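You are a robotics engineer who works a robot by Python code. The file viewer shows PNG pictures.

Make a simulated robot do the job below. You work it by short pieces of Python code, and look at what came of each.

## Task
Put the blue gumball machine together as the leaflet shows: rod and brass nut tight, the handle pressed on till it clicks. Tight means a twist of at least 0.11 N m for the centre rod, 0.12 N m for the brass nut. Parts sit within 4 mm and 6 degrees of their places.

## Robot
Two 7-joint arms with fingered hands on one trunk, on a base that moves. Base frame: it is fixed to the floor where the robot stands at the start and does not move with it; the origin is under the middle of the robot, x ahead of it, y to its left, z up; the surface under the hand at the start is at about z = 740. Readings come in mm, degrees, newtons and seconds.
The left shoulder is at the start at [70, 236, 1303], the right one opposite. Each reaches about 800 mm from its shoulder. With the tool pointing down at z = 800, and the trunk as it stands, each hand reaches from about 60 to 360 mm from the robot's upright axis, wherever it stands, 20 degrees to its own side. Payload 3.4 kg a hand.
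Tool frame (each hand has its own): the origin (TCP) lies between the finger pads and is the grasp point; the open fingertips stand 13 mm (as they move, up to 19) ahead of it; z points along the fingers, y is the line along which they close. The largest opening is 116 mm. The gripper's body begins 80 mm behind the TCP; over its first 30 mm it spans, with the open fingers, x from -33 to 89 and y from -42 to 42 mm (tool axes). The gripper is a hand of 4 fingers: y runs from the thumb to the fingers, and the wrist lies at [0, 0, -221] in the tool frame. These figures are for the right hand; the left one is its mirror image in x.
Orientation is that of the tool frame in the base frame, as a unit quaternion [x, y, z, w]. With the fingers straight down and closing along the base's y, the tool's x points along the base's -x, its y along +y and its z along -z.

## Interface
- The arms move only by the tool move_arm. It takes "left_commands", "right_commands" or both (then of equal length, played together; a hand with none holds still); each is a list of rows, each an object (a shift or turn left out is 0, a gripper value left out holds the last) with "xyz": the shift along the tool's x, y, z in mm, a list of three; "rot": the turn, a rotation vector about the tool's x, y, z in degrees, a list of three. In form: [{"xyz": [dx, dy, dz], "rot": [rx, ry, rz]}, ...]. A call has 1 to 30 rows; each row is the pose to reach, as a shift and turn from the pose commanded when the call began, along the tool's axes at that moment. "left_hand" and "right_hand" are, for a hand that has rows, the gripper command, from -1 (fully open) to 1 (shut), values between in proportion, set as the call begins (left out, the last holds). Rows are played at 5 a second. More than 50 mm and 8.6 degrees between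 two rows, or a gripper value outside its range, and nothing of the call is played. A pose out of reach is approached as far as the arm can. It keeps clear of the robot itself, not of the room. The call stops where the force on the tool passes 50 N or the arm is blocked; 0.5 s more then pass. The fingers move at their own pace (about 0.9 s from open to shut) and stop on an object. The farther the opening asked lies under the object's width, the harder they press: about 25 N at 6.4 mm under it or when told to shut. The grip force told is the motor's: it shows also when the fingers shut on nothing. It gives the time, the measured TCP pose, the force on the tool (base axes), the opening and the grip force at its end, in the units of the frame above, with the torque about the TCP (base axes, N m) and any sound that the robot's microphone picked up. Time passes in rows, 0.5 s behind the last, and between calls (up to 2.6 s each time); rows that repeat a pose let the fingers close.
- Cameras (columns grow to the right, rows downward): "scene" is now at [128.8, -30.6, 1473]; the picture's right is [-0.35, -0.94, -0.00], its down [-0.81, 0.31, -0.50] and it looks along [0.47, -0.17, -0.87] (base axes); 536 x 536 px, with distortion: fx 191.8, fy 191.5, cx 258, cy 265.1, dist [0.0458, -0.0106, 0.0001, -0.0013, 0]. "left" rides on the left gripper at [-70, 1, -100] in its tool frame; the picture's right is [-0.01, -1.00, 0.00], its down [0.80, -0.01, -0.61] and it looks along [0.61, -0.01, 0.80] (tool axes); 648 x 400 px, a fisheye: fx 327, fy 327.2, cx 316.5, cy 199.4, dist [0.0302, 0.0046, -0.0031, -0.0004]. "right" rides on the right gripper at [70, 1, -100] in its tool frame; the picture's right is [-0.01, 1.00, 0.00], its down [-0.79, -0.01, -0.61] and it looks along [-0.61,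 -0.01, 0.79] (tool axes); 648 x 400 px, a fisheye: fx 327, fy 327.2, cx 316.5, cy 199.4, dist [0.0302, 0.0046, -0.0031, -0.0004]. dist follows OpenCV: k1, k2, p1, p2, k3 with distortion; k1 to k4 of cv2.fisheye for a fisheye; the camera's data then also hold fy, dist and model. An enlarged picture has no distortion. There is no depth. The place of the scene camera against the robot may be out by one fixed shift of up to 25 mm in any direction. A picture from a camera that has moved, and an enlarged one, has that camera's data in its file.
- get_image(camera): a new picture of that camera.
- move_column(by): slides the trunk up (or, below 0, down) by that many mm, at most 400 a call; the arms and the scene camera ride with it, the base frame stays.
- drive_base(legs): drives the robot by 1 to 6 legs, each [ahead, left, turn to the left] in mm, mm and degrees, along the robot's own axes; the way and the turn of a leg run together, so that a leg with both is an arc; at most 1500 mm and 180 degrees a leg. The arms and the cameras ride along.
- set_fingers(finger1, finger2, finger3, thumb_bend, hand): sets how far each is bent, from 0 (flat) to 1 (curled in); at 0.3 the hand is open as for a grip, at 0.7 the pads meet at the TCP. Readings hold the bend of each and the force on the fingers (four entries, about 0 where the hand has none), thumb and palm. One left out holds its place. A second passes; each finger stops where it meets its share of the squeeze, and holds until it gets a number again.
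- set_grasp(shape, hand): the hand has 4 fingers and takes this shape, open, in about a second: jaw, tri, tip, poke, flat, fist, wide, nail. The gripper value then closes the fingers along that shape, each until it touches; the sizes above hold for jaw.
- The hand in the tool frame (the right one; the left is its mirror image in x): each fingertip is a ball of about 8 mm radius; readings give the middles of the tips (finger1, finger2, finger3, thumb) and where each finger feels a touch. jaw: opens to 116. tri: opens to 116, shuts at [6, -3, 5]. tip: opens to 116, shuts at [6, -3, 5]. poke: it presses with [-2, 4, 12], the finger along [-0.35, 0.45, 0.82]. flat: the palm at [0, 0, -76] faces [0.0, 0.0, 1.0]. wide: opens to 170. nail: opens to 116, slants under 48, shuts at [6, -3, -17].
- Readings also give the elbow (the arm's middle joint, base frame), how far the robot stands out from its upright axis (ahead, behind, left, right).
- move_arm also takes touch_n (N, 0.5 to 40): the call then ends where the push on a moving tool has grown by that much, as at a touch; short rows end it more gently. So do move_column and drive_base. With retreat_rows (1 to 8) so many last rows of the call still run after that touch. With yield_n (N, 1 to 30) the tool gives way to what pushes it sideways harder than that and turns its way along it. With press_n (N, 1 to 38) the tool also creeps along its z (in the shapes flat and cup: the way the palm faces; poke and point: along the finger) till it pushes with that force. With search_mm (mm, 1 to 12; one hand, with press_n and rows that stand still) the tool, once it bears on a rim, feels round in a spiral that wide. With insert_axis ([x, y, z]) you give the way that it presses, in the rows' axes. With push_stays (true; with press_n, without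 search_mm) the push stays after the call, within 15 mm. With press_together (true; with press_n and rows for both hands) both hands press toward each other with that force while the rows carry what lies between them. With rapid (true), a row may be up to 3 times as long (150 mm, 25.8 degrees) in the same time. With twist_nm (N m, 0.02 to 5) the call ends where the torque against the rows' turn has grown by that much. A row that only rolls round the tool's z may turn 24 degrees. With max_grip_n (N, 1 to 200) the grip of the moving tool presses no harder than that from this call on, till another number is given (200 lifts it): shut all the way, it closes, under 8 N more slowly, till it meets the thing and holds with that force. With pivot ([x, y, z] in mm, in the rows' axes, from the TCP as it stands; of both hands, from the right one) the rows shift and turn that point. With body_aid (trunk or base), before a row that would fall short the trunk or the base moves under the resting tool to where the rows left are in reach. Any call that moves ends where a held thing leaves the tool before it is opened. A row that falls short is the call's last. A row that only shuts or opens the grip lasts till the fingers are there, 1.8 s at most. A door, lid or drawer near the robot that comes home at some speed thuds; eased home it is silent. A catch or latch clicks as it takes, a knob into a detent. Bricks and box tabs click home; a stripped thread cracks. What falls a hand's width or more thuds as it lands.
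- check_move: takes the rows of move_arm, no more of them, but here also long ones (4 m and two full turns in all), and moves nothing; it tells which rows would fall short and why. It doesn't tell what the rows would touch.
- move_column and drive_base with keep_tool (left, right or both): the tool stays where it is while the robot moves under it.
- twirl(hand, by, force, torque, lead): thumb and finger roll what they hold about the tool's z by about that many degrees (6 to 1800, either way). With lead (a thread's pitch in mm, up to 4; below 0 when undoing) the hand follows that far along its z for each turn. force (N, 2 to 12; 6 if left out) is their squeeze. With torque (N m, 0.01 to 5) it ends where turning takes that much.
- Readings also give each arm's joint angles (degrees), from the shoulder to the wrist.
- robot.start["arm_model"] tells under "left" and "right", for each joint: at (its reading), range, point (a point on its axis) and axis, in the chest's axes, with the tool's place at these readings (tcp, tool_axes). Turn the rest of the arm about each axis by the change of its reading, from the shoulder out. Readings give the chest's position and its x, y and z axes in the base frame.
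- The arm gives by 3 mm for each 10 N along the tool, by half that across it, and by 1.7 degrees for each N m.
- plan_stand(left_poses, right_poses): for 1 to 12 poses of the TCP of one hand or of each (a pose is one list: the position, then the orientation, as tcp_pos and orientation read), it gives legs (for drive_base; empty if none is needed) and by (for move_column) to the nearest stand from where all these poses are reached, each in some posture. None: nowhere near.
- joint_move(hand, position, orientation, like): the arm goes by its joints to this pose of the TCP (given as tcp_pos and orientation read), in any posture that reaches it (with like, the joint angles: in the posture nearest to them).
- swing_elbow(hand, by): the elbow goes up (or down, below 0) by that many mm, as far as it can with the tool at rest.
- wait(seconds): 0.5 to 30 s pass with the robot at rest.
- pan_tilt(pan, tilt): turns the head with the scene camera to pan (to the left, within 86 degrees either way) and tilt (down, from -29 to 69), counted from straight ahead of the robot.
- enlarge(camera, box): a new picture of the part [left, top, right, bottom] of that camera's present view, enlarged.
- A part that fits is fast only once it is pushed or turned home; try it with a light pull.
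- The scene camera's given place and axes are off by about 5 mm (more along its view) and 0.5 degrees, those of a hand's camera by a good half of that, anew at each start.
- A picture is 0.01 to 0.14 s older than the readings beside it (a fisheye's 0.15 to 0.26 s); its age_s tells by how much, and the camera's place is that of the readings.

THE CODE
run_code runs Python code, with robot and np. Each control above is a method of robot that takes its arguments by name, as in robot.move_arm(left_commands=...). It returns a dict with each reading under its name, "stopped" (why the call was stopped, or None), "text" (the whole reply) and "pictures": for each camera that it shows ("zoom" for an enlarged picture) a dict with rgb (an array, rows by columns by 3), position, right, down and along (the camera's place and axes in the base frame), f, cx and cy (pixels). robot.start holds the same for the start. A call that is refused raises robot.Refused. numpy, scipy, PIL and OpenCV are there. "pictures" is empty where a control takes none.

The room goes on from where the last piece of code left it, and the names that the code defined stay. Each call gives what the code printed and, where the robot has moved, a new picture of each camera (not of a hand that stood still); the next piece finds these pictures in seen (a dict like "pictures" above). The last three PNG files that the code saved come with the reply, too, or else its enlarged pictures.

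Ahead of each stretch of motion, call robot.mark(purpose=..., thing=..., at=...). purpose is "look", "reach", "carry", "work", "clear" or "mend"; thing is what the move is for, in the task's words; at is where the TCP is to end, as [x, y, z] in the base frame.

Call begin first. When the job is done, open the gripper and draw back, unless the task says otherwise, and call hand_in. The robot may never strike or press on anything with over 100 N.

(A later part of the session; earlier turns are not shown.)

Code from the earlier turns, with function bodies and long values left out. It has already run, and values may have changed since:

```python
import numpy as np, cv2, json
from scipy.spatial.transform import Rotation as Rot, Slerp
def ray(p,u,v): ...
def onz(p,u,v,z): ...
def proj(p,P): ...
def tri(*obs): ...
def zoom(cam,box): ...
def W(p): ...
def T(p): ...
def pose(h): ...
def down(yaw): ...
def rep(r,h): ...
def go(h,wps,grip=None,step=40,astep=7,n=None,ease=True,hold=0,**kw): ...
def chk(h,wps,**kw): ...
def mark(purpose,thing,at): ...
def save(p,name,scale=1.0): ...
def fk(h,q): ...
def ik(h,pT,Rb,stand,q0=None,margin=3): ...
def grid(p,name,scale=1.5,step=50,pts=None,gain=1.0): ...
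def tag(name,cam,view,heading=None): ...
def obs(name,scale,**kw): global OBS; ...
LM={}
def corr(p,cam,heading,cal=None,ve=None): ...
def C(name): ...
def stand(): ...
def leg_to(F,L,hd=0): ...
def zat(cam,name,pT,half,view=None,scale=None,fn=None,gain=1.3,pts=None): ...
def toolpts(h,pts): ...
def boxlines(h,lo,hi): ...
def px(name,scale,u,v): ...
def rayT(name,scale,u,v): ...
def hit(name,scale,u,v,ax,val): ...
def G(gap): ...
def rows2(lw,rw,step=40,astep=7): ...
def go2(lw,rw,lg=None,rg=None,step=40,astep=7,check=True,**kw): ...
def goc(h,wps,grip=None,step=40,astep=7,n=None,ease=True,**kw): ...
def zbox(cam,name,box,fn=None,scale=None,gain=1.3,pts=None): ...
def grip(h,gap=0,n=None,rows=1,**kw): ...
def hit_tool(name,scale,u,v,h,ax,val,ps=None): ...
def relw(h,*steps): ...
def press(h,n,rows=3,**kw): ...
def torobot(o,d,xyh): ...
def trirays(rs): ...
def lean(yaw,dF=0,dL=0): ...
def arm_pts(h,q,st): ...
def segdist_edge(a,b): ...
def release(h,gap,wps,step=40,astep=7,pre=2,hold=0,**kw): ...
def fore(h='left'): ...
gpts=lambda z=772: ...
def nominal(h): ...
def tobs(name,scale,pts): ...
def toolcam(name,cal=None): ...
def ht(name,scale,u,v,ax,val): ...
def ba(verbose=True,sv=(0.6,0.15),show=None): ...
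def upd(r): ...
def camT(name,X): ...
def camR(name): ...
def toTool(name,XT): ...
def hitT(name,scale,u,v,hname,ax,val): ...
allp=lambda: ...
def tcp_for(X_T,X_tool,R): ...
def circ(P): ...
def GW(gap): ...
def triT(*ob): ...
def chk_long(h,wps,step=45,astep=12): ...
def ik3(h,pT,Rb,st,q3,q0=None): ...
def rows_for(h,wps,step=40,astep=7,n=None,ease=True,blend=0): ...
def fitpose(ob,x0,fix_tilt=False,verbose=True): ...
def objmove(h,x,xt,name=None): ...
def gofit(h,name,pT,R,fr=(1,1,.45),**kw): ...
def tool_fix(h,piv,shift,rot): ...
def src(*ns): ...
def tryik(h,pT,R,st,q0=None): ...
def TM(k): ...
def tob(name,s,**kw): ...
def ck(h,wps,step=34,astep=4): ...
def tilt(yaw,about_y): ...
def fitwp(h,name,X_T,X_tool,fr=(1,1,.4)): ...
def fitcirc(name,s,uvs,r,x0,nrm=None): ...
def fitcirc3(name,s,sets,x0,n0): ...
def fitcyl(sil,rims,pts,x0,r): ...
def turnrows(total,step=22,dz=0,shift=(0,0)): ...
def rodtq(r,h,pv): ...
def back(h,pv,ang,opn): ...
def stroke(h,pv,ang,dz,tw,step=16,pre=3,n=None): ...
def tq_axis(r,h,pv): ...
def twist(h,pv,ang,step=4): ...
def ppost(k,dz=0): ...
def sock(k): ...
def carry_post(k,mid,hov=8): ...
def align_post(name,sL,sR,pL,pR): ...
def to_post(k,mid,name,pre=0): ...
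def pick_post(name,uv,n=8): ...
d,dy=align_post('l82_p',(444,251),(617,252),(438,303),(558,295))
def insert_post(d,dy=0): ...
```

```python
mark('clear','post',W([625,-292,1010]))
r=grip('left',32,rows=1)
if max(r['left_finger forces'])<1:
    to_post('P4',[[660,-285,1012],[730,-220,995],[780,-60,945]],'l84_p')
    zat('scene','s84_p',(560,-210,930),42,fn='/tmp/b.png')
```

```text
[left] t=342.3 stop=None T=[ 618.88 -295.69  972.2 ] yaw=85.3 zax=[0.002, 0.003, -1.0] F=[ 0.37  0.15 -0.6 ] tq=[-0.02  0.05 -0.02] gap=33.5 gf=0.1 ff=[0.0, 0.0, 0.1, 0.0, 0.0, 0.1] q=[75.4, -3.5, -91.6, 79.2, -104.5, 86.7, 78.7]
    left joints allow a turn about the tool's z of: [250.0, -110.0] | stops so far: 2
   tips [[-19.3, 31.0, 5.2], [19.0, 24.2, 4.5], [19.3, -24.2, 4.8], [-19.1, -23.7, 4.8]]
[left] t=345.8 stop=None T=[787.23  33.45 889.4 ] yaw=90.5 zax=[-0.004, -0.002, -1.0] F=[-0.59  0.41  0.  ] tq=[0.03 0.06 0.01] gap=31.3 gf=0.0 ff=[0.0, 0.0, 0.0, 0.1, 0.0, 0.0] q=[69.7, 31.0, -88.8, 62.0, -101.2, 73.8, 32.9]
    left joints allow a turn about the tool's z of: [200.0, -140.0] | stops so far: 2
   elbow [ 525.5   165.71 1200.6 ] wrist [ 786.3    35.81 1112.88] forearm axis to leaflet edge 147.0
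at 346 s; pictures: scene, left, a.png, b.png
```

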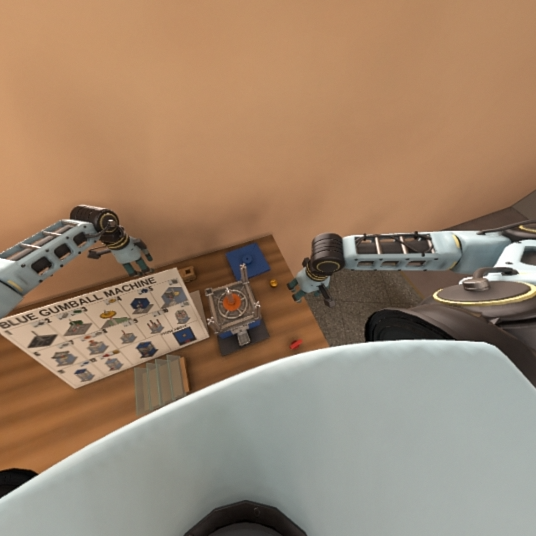

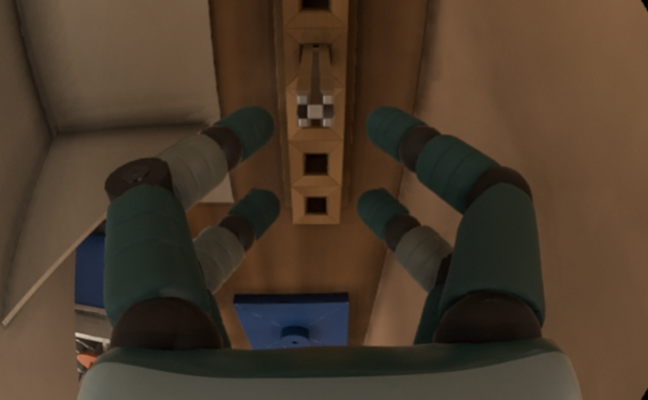

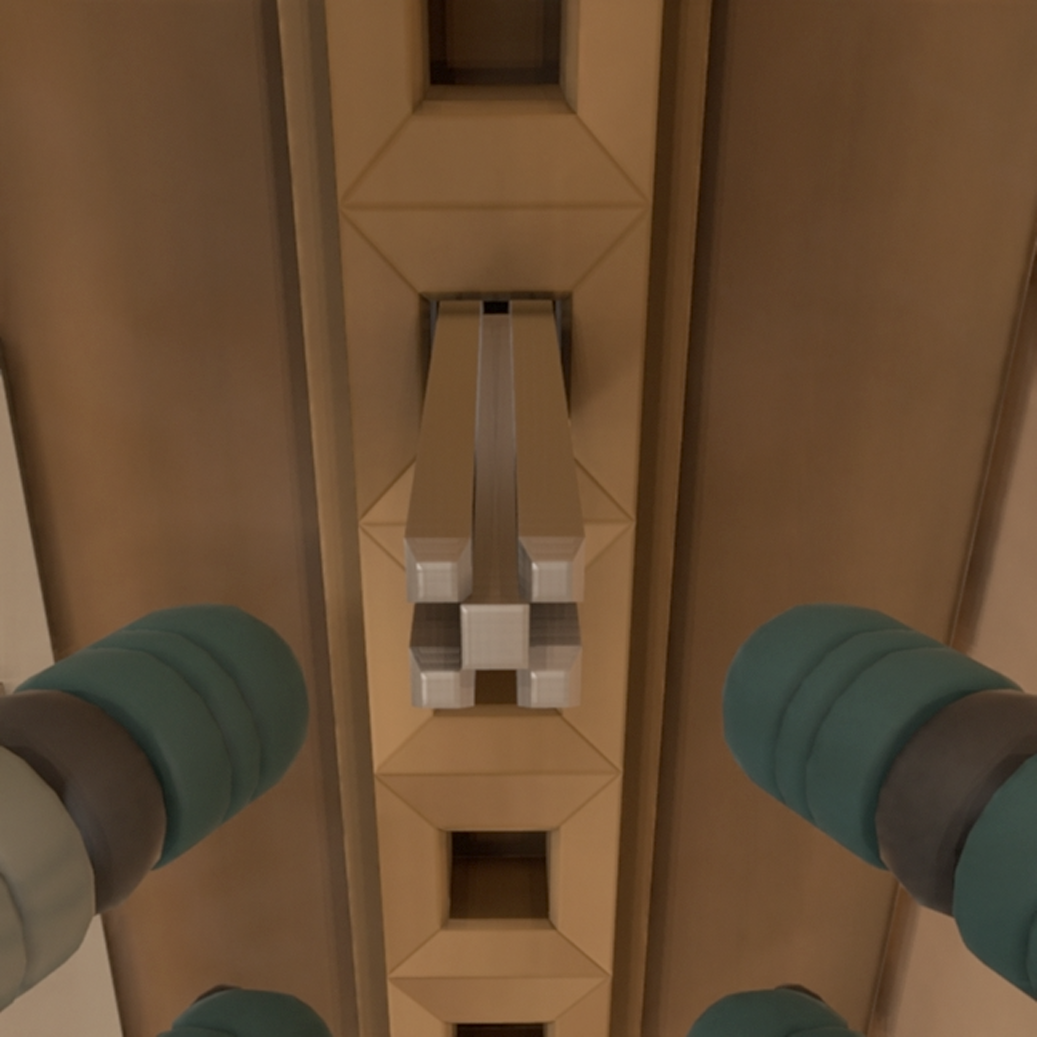

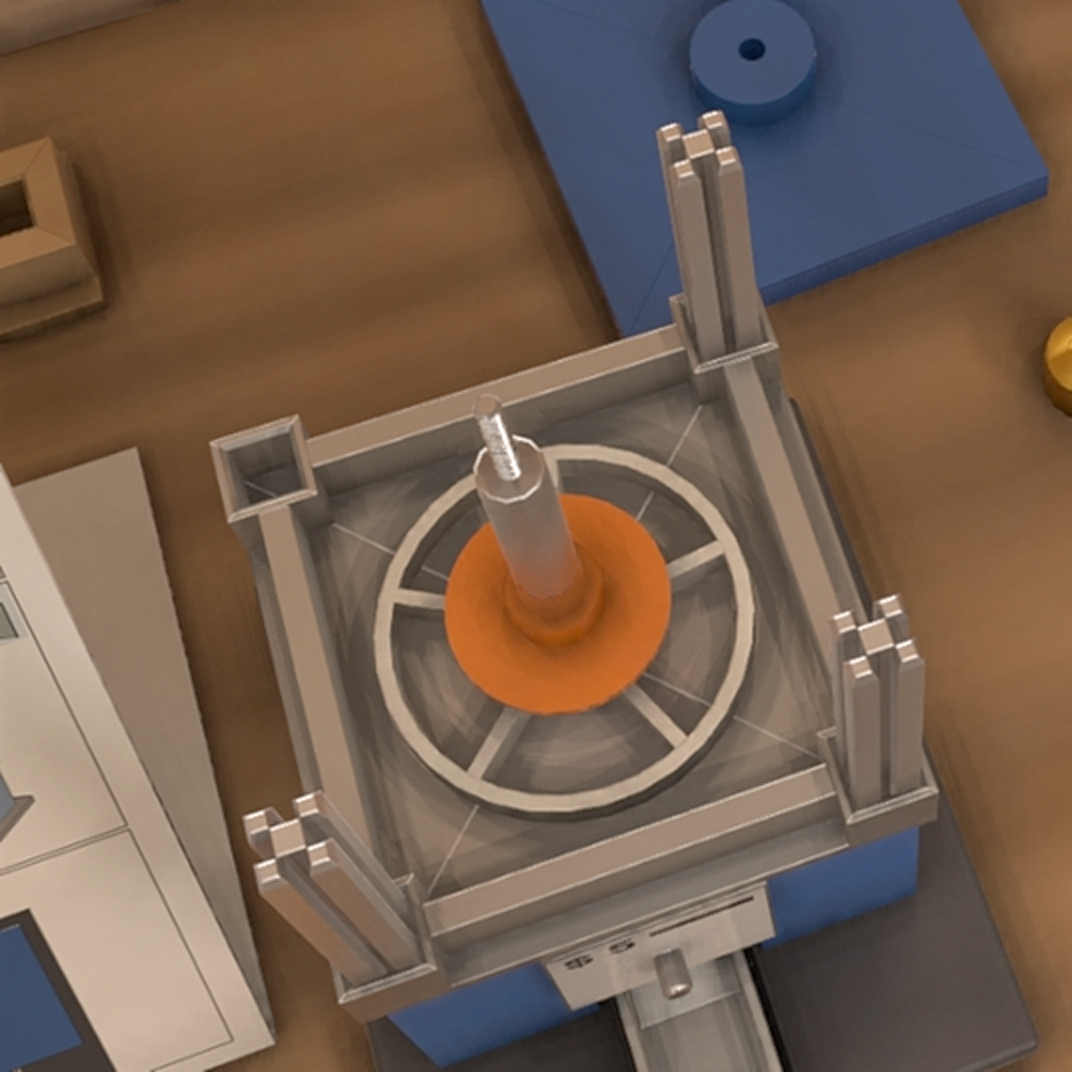

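```python
r=pick_post('l84_p',(495,637),n=9)
r=carry_post('FL',[[780,-90,960],[725,-166,1005],[640,-168,1012]])
zbox('left','l85_p',[220,0,420,200],fn='/tmp/a.png')
```

```text
post [785.82  50.66 867.5 ]
left d [ -2.1  -0.2 -28.8]
[left] t=347.2 stop=None T=[785.4   32.63 859.9 ] yaw=90.5 zax=[0.0, 0.0, -1.0] F=[-0.69 -0.16  0.2 ] tq=[ 0.03 -0.01  0.01] gap=26.9 gf=0.1 ff=[0.0, 0.1, 0.0, 0.1, 0.1, 0.0] q=[66.9, 28.6, -89.4, 57.4, -101.9, 70.4, 31.3]
    left joints allow a turn about the tool's z of: [200.0, -140.0] | stops so far: 2
[left] t=348.9 stop=None T=[785.34  32.5  858.  ] yaw=90.5 zax=[0.0, 0.0, -1.0] F=[0.19 0.07 0.2 ] tq=[-0.04  0.04  0.  ] gap=8.8 gf=9.3 ff=[2.6, 0.1, 0.1, 0.0, 2.5, 0.0] q=[66.9, 28.8, -89.4, 57.7, -101.9, 70.4, 31.4]
    left joints allow a turn about the tool's z of: [200.0, -140.0] | stops so far: 2
   tips [[-19.4, 12.9, 4.7], [18.8, 6.8, 5.0], [19.5, -6.1, 4.7], [-19.1, -14.6, 4.3]]
[left] t=352.1 stop=None T=[ 619.17 -169.25  999.3 ] yaw=89.3 zax=[-0.001, -0.004, -1.0] F=[-0.53  0.54  0.1 ] tq=[-0.01 -0.03 -0.01] gap=9.7 gf=8.7 ff=[7.4, 0.0, 0.0, 0.0, 7.5, 0.0] q=[76.3, 23.0, -88.1, 105.3, -103.1, 89.7, 81.2]
    left joints allow a turn about the tool's z of: [250.0, -90.0] | stops so far: 2
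at 352 s; pictures: scene, left, a.png
```

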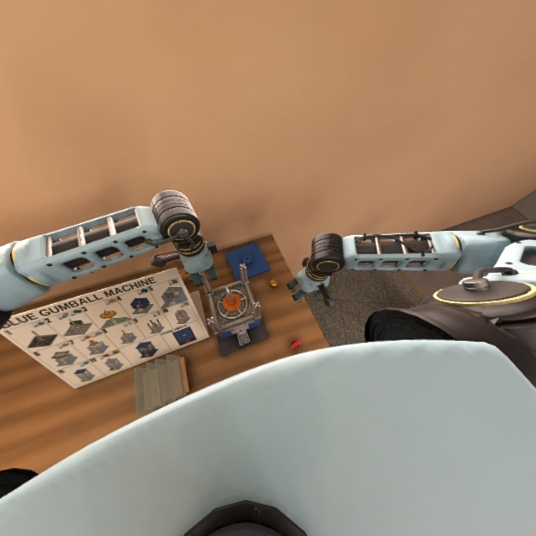

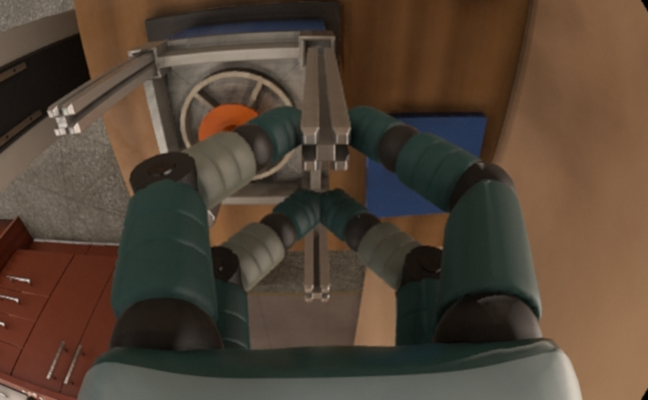

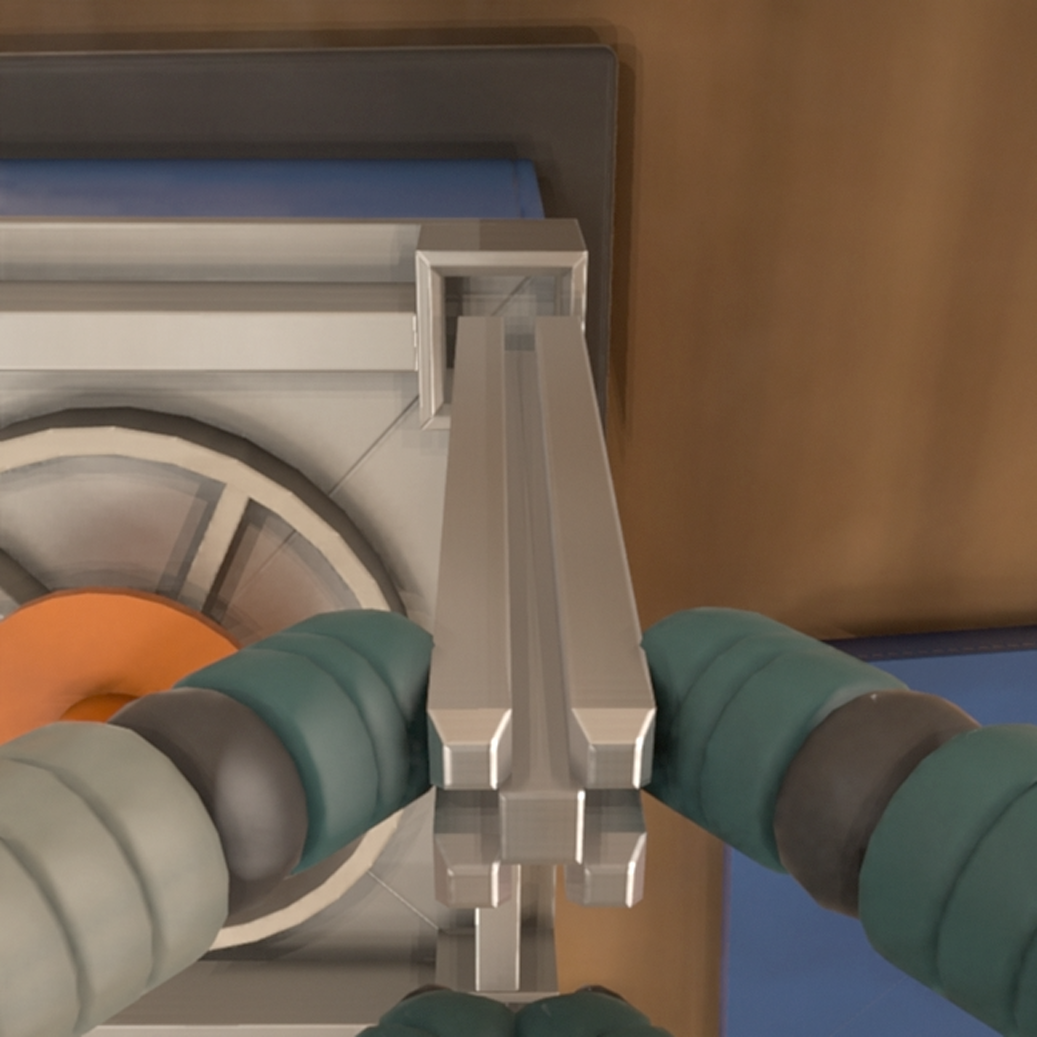

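```python
d,dy=align_post('l85_p',(416,251),(587,252),(458,317),(577,317))
r=insert_post(d,0)
zbox('left','l86_p',[220,0,420,200],fn='/tmp/a.png')
zat('scene','s86_p',(560,-210,930),42,fn='/tmp/b.png')
zat('right','r86_p',(557,-210,930),70,fn='/tmp/c.png')
```

```text
socket w 23.1 [ 621.7 -147.   881.6] post w 15.5 [ 623.7 -149.1  894.1] d [ -2.    2.1 -12.5] dyaw -0.3
[left] t=354.6 stop=stopped in row 8 (left hand): the force on the tool changed by as much as was asked; the commanded pose now lies on the row's line, as far along as the tool got T=[ 618.85 -168.41  969.2 ] yaw=89.0 zax=[-0.001, -0.002, -1.0] F=[ 0.52 -0.23 -0.2 ] tq=[ 0.04 -0.05 -0.04] gap=10.1 gf=8.8 ff=[8.3, 0.0, 0.1, 0.1, 8.2, 0.0] q=[73.8, 22.8, -90.4, 103.9, -106.2, 86.9, 80.5]
    left joints allow a turn about the tool's z of: [250.0, -110.0] | stops so far: 2 | stopped in row 8 (left hand): the force on the tool changed by as much as was asked; the commanded pose now lies on the row's line, as far along as the tool got
at 355 s; pictures: scene, left, a.png, b.png, c.png
```

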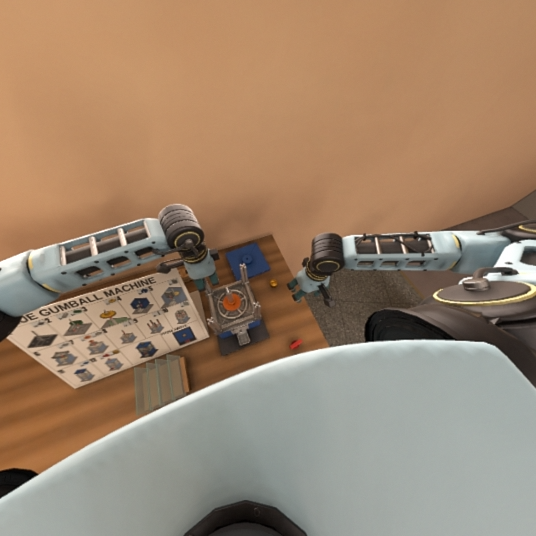

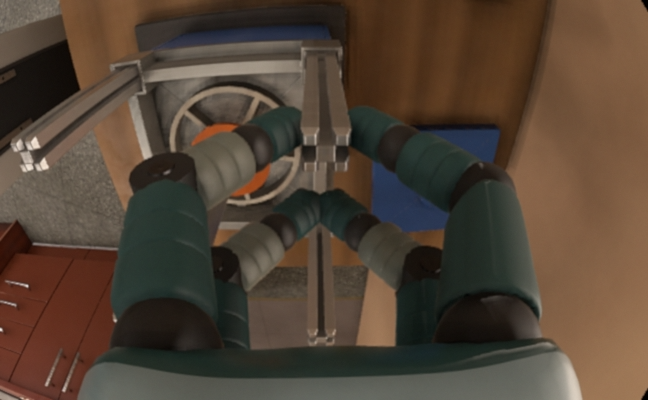

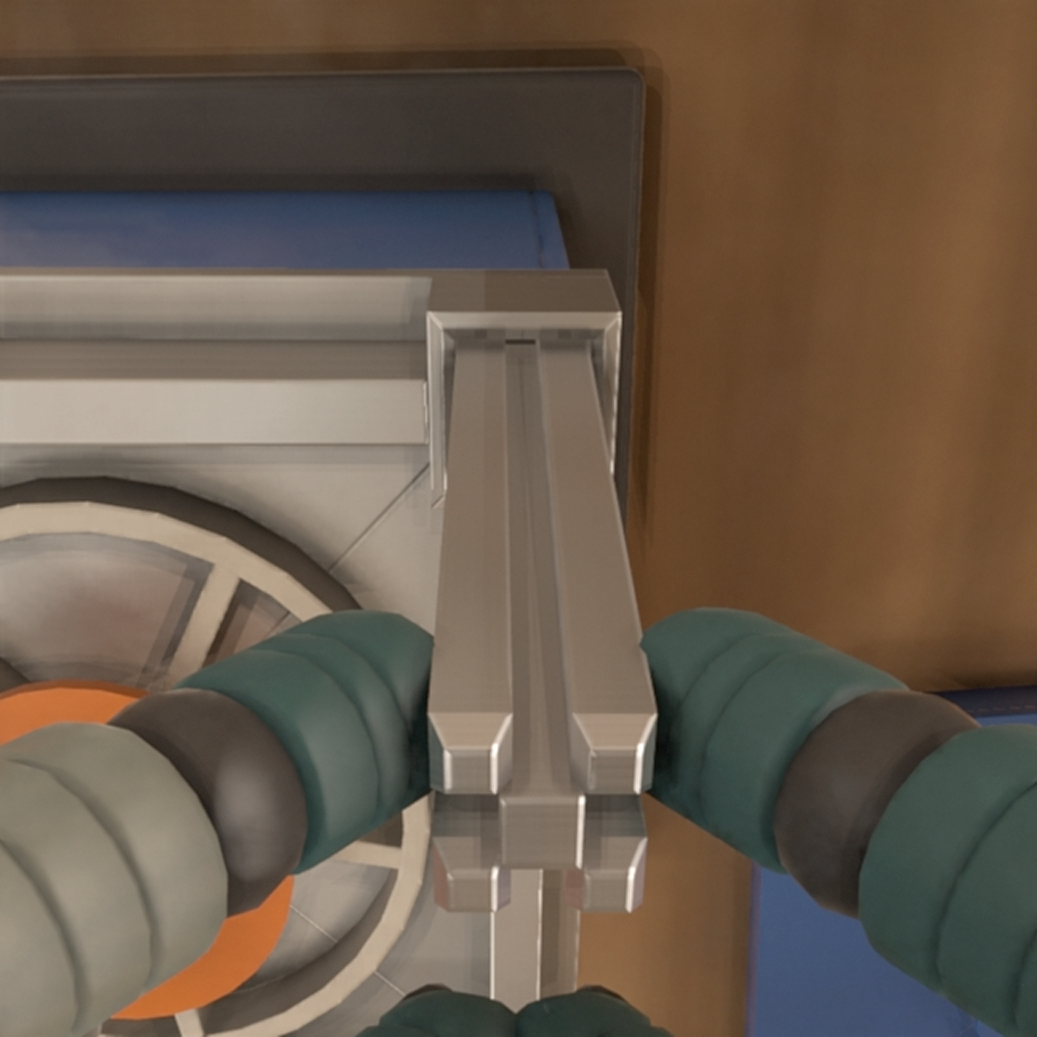

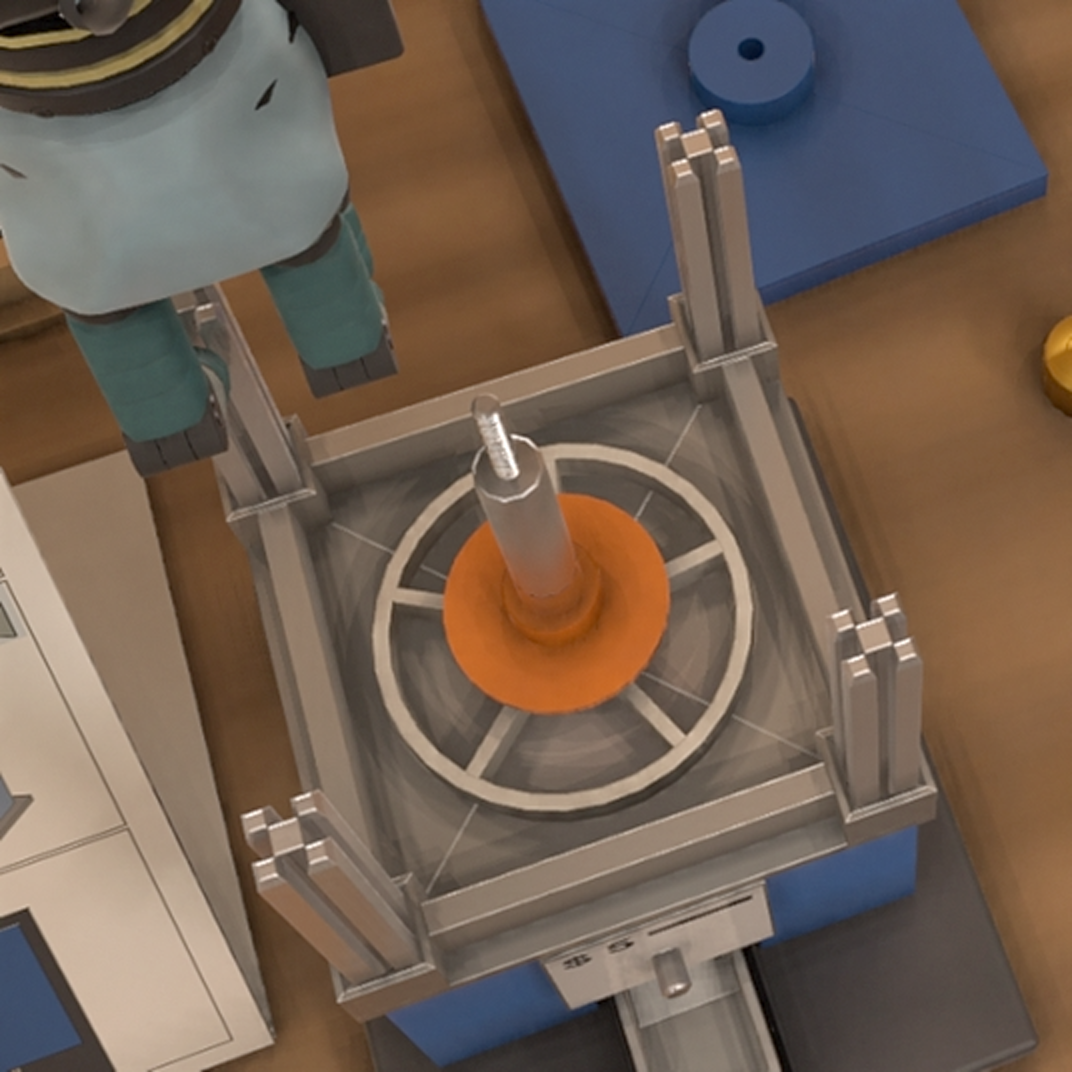

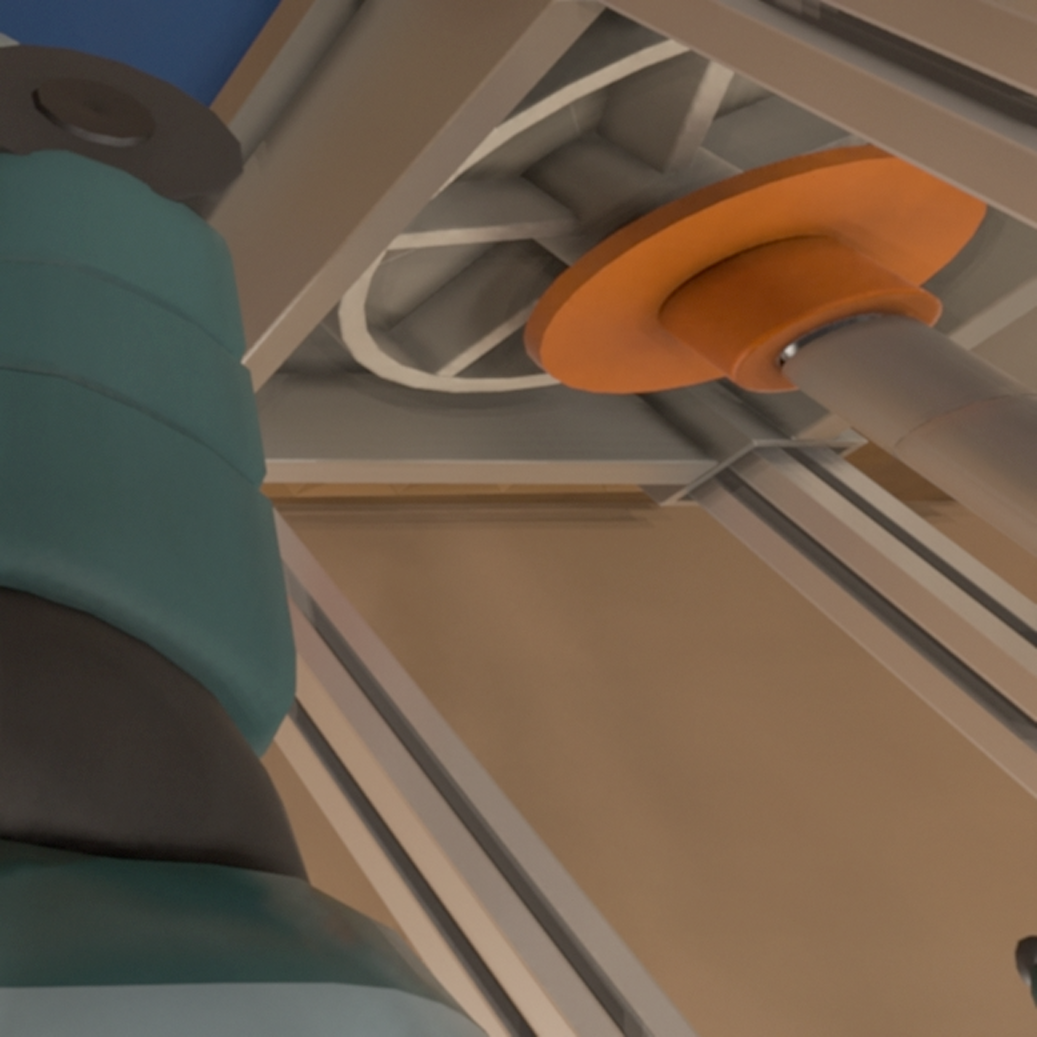

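```python
print('shut: joints',[ht('l45_hop',1.6,*uv,0,-19).round(1) for uv in[(243,690),(207,708),(130,738),(312,690),(341,708),(437,752)]])
print('gap27',[ht('l63_rod',1.6,*uv,0,-19).round(1) for uv in[(243,537),(80,640),(808,535),(985,645)]])
st=(224.6,-185.5,1400,0)
for yaw in(0,180):
    for p_ in[(428,12,843),(428,100,843),(428,100,950),(450,-40,1060),(557,-148,1108),(557,-272,1108),(557,-272,975)]:
        print(yaw,p_,end=' ');tryik('left',p_,down(yaw),st)
for p_ in[(495,-210,1080),(495,-210,975),(619,-210,1108),(619,-210,975)]:
    print(90,p_,end=' ');tryik('left',p_,down(90),st)
```

```text
shut: joints [array([-19. ,  10.1,   3.5]), array([-19. ,  20. ,  -8.6]), array([-19. ,  37.5, -24.8]), array([-19. , -11.9,   3.5]), array([-19. , -19.2,  -8.6]), array([-19. , -38.7, -31.2])]
gap27 [array([-19. ,  21.6,   7.4]), array([-19. ,  30.7,  -9.5]), array([-19. , -22.4,   7.7]), array([-19. , -31.5, -10.2])]
0 (428, 12, 843) [225.0, -186.0, 1400.0, 0.0] err 0.0 q [67.0, 38.0, -144.0, 114.0, -151.0, 47.0, 22.0] elbow [493.0, 206.0, 1291.0] d 364.0
0 (428, 100, 843) [225.0, -186.0, 1400.0, 0.0] err 0.0 q [67.0, 57.0, -144.0, 114.0, -153.0, 39.0, 6.0] elbow [434.0, 273.0, 1316.0] d 365.0
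0 (428, 100, 950) [225.0, -186.0, 1400.0, 0.0] err 0.0 q [58.0, 83.0, -118.0, 136.0, -143.0, 56.0, -19.0] elbow [333.0, 321.0, 1358.0] d 270.0
0 (450, -40, 1060) [225.0, -186.0, 1400.0, 0.0] err 20.0 q [117.0, 24.0, -144.0, 141.0, -101.0, 46.0, 18.0] elbow [532.0, 147.0, 1495.0] d 248.0
0 (557, -148, 1108) [225.0, -186.0, 1400.0, 0.0] err 0.0 q [80.0, 28.0, -95.0, 120.0, -102.0, 86.0, 3.0] elbow [543.0, 155.0, 1355.0] d 340.0
0 (557, -272, 1108) [225.0, -186.0, 1400.0, 0.0] err 0.0 q [79.0, 2.0, -94.0, 97.0, -101.0, 88.0, 6.0] elbow [561.0, 32.0, 1347.0] d 425.0
0 (557, -272, 975) [225.0, -186.0, 1400.0, 0.0] err 0.0 q [69.0, -2.0, -107.0, 85.0, -110.0, 73.0, 3.0] elbow [543.0, 16.0, 1294.0] d 466.0
180 (428, 12, 843) [225.0, -186.0, 1400.0, 0.0] err 0.0 q [24.0, 54.0, -93.0, 114.0, -154.0, 61.0, 169.0] elbow [366.0, 258.0, 1233.0] d 364.0
180 (428, 100, 843) [225.0, -186.0, 1400.0, 0.0] err 0.0 q [28.0, 68.0, -97.0, 114.0, -150.0, 48.0, 162.0] elbow [350.0, 295.0, 1285.0] d 365.0
180 (428, 100, 950) [225.0, -186.0, 1400.0, 0.0] err 0.0 q [48.0, 84.0, -108.0, 136.0, -143.0, 57.0, 160.0] elbow [328.0, 321.0, 1356.0] d 270.0
180 (450, -40, 1060) [225.0, -186.0, 1400.0, 0.0] err 20.0 q [18.0, 43.0, -56.0, 141.0, -135.0, 112.0, 165.0] elbow [374.0, 222.0, 1199.0] d 248.0
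180 (557, -148, 1108) [225.0, -186.0, 1400.0, 0.0] err 5.5 q [45.0, 23.0, -63.0, 120.0, -124.0, 112.0, 169.0] elbow [487.0, 134.0, 1224.0] d 339.0
180 (557, -272, 1108) [225.0, -186.0, 1400.0, 0.0] err 10.5 q [47.0, -3.0, -67.0, 97.0, -133.0, 112.0, 169.0] elbow [498.0, 13.0, 1222.0] d 425.0
180 (557, -272, 975) [225.0, -186.0, 1400.0, 0.0] err 0.0 q [42.0, -0.0, -80.0, 85.0, -138.0, 93.0, 169.0] elbow [480.0, 23.0, 1202.0] d 466.0
90 (495, -210, 1080) [225.0, -186.0, 1400.0, 0.0] err 0.0 q [70.0, 14.0, -94.0, 118.0, -112.0, 92.0, 105.0] elbow [547.0, 91.0, 1304.0] d 346.0
90 (495, -210, 975) [225.0, -186.0, 1400.0, 0.0] err 0.0 q [59.0, 13.0, -103.0, 107.0, -125.0, 82.0, 100.0] elbow [524.0, 88.0, 1256.0] d 389.0
90 (619, -210, 1108) [225.0, -186.0, 1400.0, 0.0] err 0.0 q [76.0, 14.0, -88.0, 97.0, -104.0, 90.0, 83.0] elbow [557.0, 88.0, 1335.0] d 425.0
90 (619, -210, 975) [225.0, -186.0, 1400.0, 0.0] err 0.0 q [64.0, 10.0, -97.0, 84.0, -115.0, 77.0, 79.0] elbow [538.0, 72.0, 1278.0] d 466.0
at 355 s; pictures: none, as the robot has not moved
```

```python
mark('clear','post',W([619,-168,1082]))
r=grip('left',30,rows=1)
if max(r['left_finger forces'])<1:
    r=upd(robot.move_column(by=113));print(r['stopped'],stand(),T(pose('left')[0]))
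    RG=down(0.6)
    def gtop(k): return (LM[k+'_n']+LM[k+'_f'])/2
    g=gtop('G1');mark('reach','pane',W([g[0],g[1],842]))
    r=goc('left',[(W([545,-80,1055]),down(55)),(W([455,0,960]),down(15)),(W([g[0],g[1],895]),RG),(W([g[0],g[1],875]),RG)],grip=G(12),step=38,astep=8,hold=1)
    zbox('left','l87_g',[120,0,520,400],fn='/tmp/a.png')
    zat('scene','s87_p',(560,-210,930),36,fn='/tmp/b.png')
```

```text
[left] t=355.9 stop=None T=[ 619.18 -168.71  968.  ] yaw=89.0 zax=[-0.001, -0.002, -1.0] F=[ 0.36 -0.93 -0.2 ] tq=[0.02 0.04 0.03] gap=29.4 gf=0.0 ff=[0.0, 0.0, 0.0, 0.0, 0.0, 0.1] q=[73.7, 22.8, -90.4, 103.8, -106.2, 86.8, 80.6]
    left joints allow a turn about the tool's z of: [250.0, -110.0] | stops so far: 2
   tips [[-19.3, 23.9, 5.0], [19.0, 21.7, 3.9], [19.1, -22.9, 5.0], [-18.9, -23.4, 4.4]]
None [ 224.65 -185.57 1400.     -0.1 ] [ 618.85 -168.41 1080.3 ]
[left] t=361.3 stop=None T=[428.95  12.25 874.9 ] yaw=0.6 zax=[-0.0, 0.002, -1.0] F=[ 0.25 -0.65  0.5 ] tq=[ 0.01 -0.02 -0.01] gap=12.2 gf=0.0 ff=[0.0, 0.0, 0.1, 0.0, 0.0, 0.0] q=[57.1, 52.7, -126.6, 121.3, -150.3, 56.6, 6.5]
    left joints allow a turn about the tool's z of: [190.0, -210.0] | stops so far: 2
at 361 s; pictures: scene, right, left, a.png, b.png
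```

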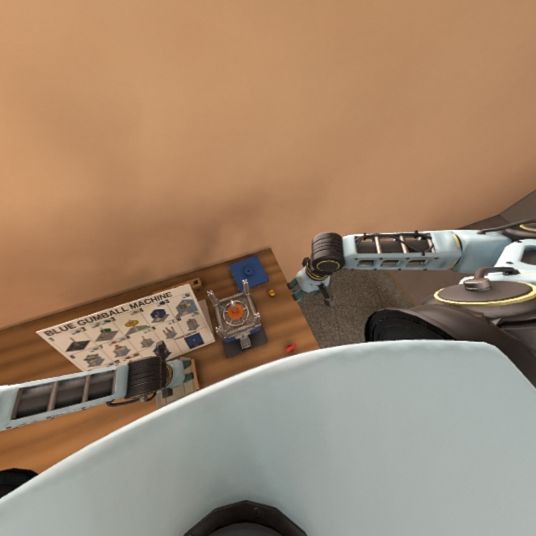

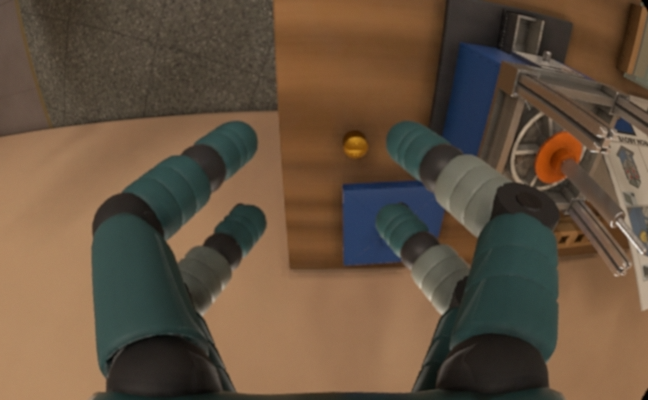

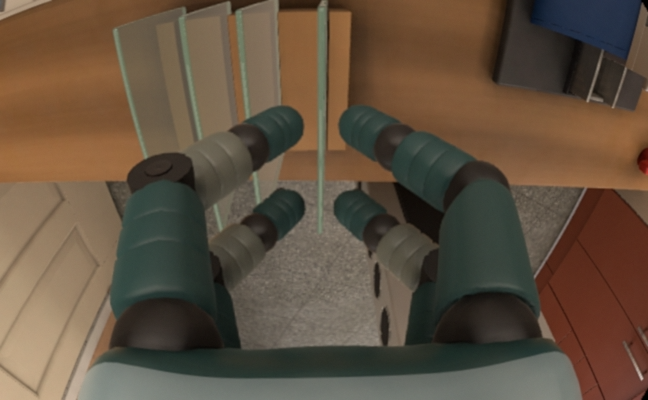

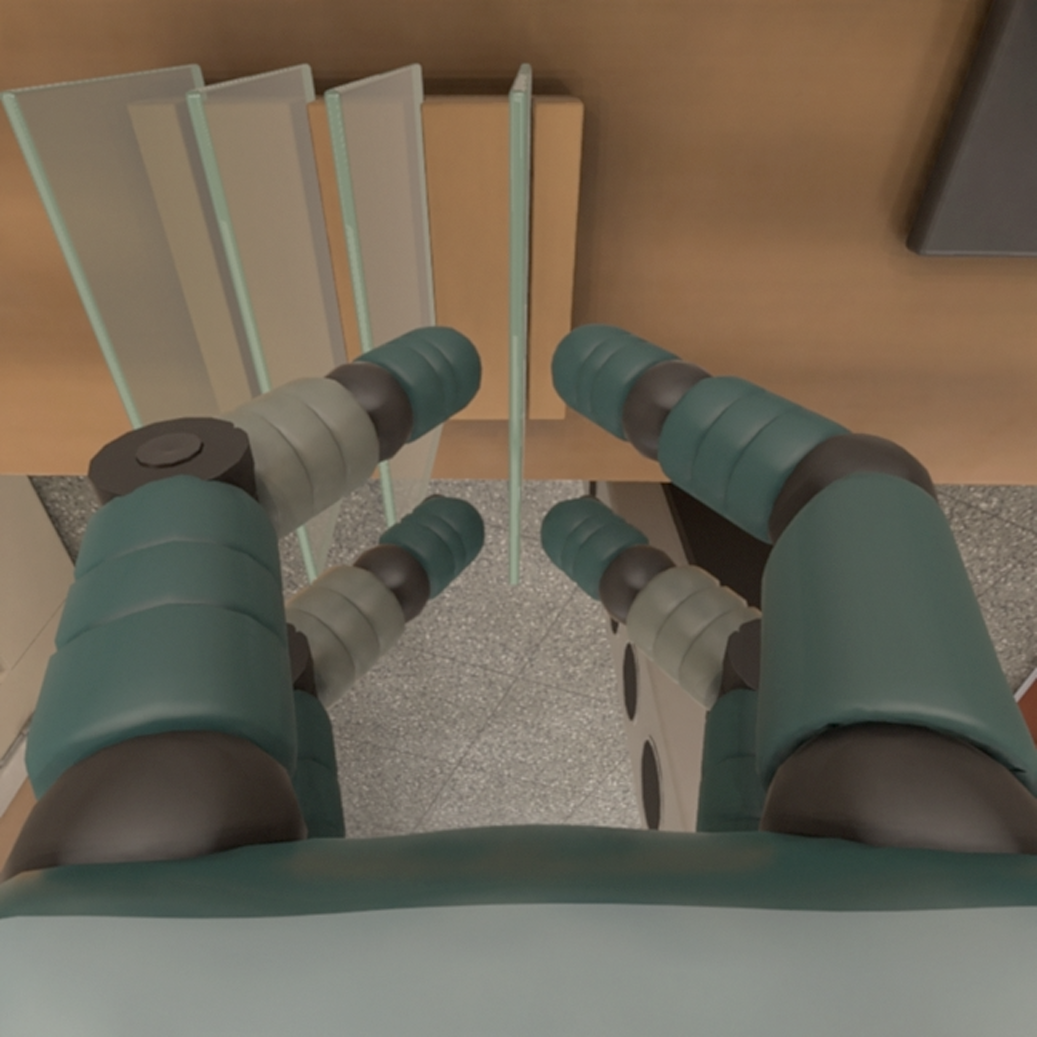

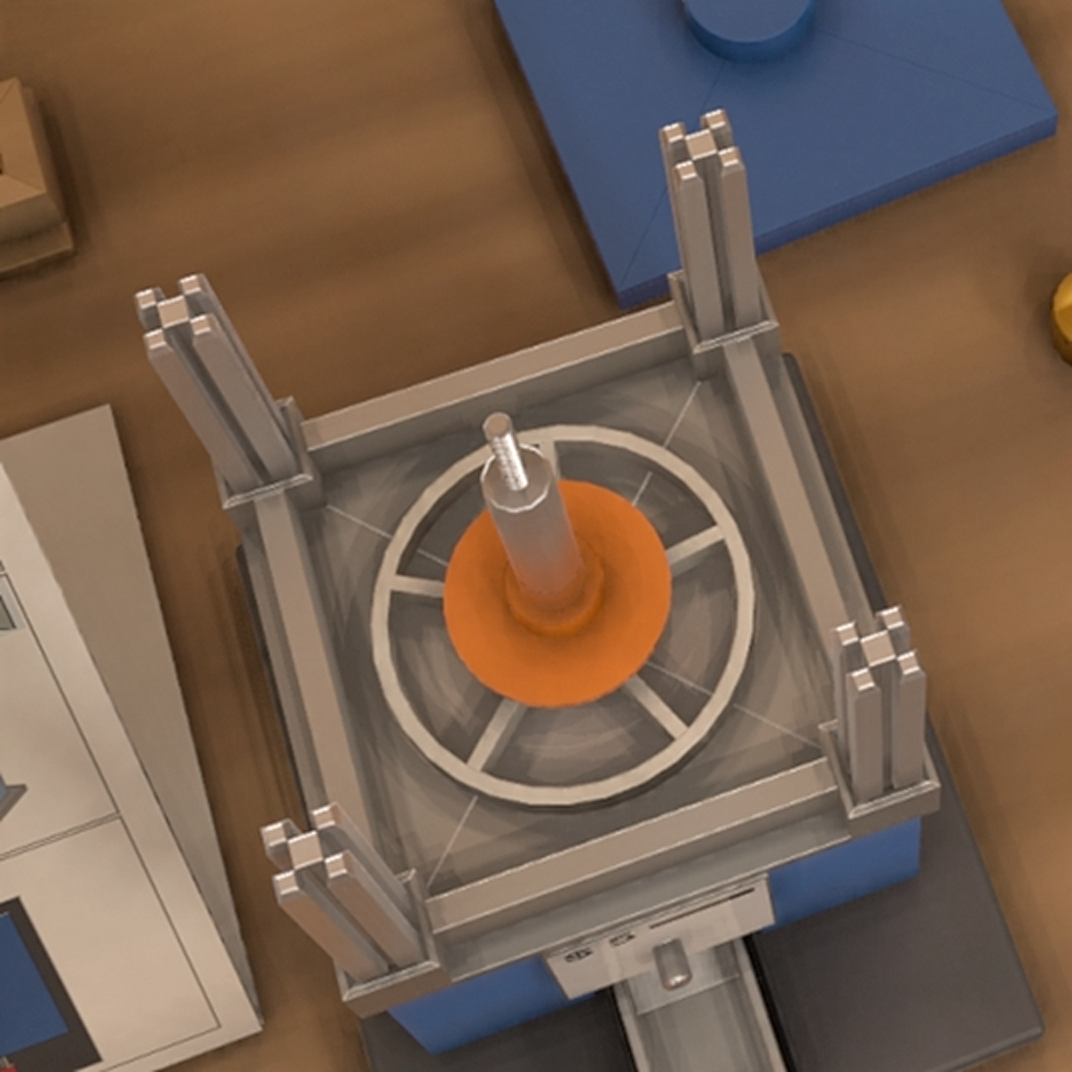

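```python
zbox('right','r87_p',[478,95,648,285],fn='/tmp/a.png')
obs('l87_g',1.6,G1_f=(516,94),G1_n=(514,584),G2_f=(332,94),G3_f=(194,95),G4_f=(8,94),pl_nl=(917,252))
obs('s87_p',2,QFL=(173,310),QFR=(700,143),QNR=(878,645),QNL=(306,848),rod_top=(497,425),SNR_nr=(939,781),SNR_nl=(847,812),SNL_nl=(343,994),SNL_nr=(438,962),SFR_nr=(778,323),SFR_nl=(692,350),SFL_nl=(223,504),SFL_nr=(313,475),pl_nr=(1041,1031),lid_nr=(1056,114),lid_nl=(619,293))
obs('s86_p',2,QFR=(695,143),QNR=(873,634),QNL=(286,833),rod_top=(485,408),SNR_nr=(935,788),SNR_nl=(842,819),SNL_nl=(336,999),SNL_nr=(435,966),SFR_nr=(777,344),SFR_nl=(690,371),SFL_nl=(226,518),SFL_nr=(316,490),pl_nr=(1035,1046),lid_nr=(1046,174),lid_hole=(750,49))
```

```text
at 361 s; pictures: a.png
```

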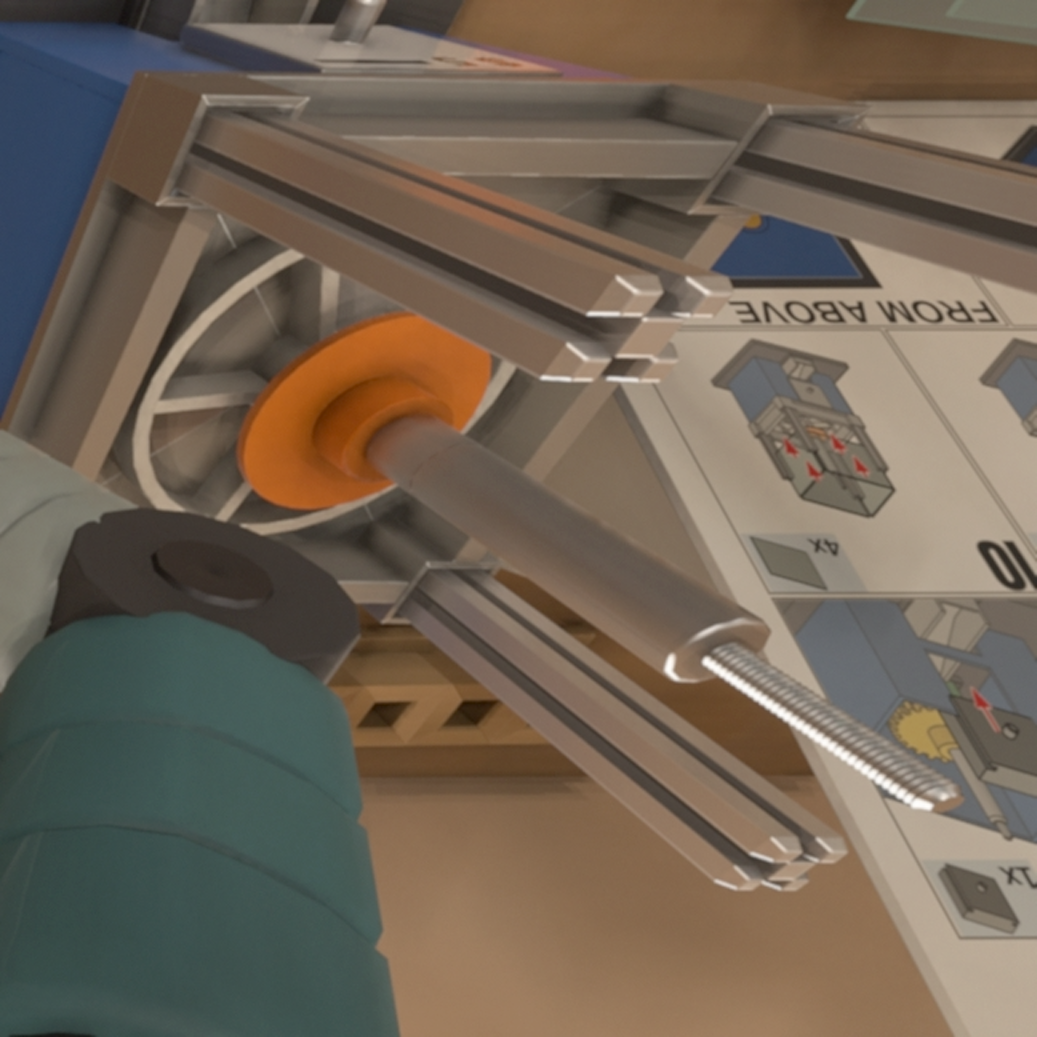

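```python
obs('r87_p',1.6,QNR=(646,338),QFL=(789,871),rod_top=(947,803),SNR_nr=(203,96),SNR_nl=(309,97),SNR_fr=(156,206),SNL_nr=(770,105),SNL_nl=(868,106),SNL_fr=(690,213),SFL_nr=(426,562),SFL_nl=(501,562),SFL_fr=(384,622))
ba(sv=(1.1,0.15),verbose=False)
for k in('QFL','QFR','QNL','QNR','rod_top','G1_f','G1_n'): print(k,LM[k].round(1))
for k,uv in dict(QFL=(173,310),QFR=(700,143),QNR=(878,645),QNL=(306,848)).items(): print(k,hit('s87_p',2,*uv,2,(LM['QFL'][2]+LM['QNR'][2])/2).round(1),sock(k[1:]).round(1))
def pick_pane(name,uf,un,off=0):
    a,b=hit(name,1.6,*uf,2,845.8),hit(name,1.6,*un,2,845.8);c=(a+b)/2
    print('pane',a.round(1),b.round(1),'len',np.linalg.norm(a-b).round(1),'yaw',np.degrees(np.arctan2(*(a-b)[1::-1])).round(1))
    wps=fitwp('left',name,[c[0],c[1]+off,837.5],[0,0,4.5],fr=(1,1,.4))
    r=goc('left',wps,step=9,touch_n=6)
    if r['stopped']: return r
    return grip('left',0,12,rows=3)
r=pick_pane('l87_g',(516,94),(514,584),-0.5)
zbox('left','l88_g',[120,0,520,400],fn='/tmp/a.png')
```

```text
QFL [ 620.6 -148.8  979.3]
QFR [ 618.2 -272.8  979.3]
QNL [ 494.  -148.3  988.1]
QNR [ 494.5 -271.3  979.1]
rod_top [ 557.2 -210.  1011.7]
G1_f [486.5  13.7 845.6]
G1_n [371.4  12.  846.1]
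QFL [ 620.3 -148.7  979.2] [ 620.7 -149.1  881.5]
QFR [ 618.3 -272.8  979.2] [ 618.7 -273.1  881.1]
QNR [ 494.6 -271.4  979.2] [ 494.5 -270.9  881.7]
QNL [ 496.1 -147.1  979.2] [ 496.6 -146.9  881.4]
pane [486.6  13.9 845.8] [371.6  11.8 845.8] len 115.0 yaw 1.0
left d [  1.4  -0.7 -33.9]
[left] t=363.1 stop=None T=[431.97  11.93 843.8 ] yaw=0.7 zax=[-0.0, 0.002, -1.0] F=[ 0.6   0.66 -0.7 ] tq=[-0.02  0.02  0.  ] gap=12.2 gf=0.1 ff=[0.0, 0.0, 0.0, 0.0, 0.0, 0.1] q=[54.4, 48.2, -127.1, 113.8, -151.0, 52.6, 7.8]
    left joints allow a turn about the tool's z of: [190.0, -210.0] | stops so far: 2
[left] t=364.3 stop=None T=[431.84  11.99 843.5 ] yaw=0.6 zax=[-0.0, 0.002, -1.0] F=[-0.47 -0.72  0.  ] tq=[-0.04  0.01 -0.08] gap=0.2 gf=11.7 ff=[8.9, 11.5, 9.6, 0.1, 11.1, 0.0] q=[54.4, 48.2, -127.1, 113.8, -151.1, 52.6, 7.7]
    left joints allow a turn about the tool's z of: [190.0, -210.0] | stops so far: 2
   tips [[-19.1, 7.0, 3.5], [18.7, 6.8, 5.4], [18.6, -6.6, 4.0], [-19.1, -7.6, 4.2]]
at 364 s; pictures: scene, left, a.png
```

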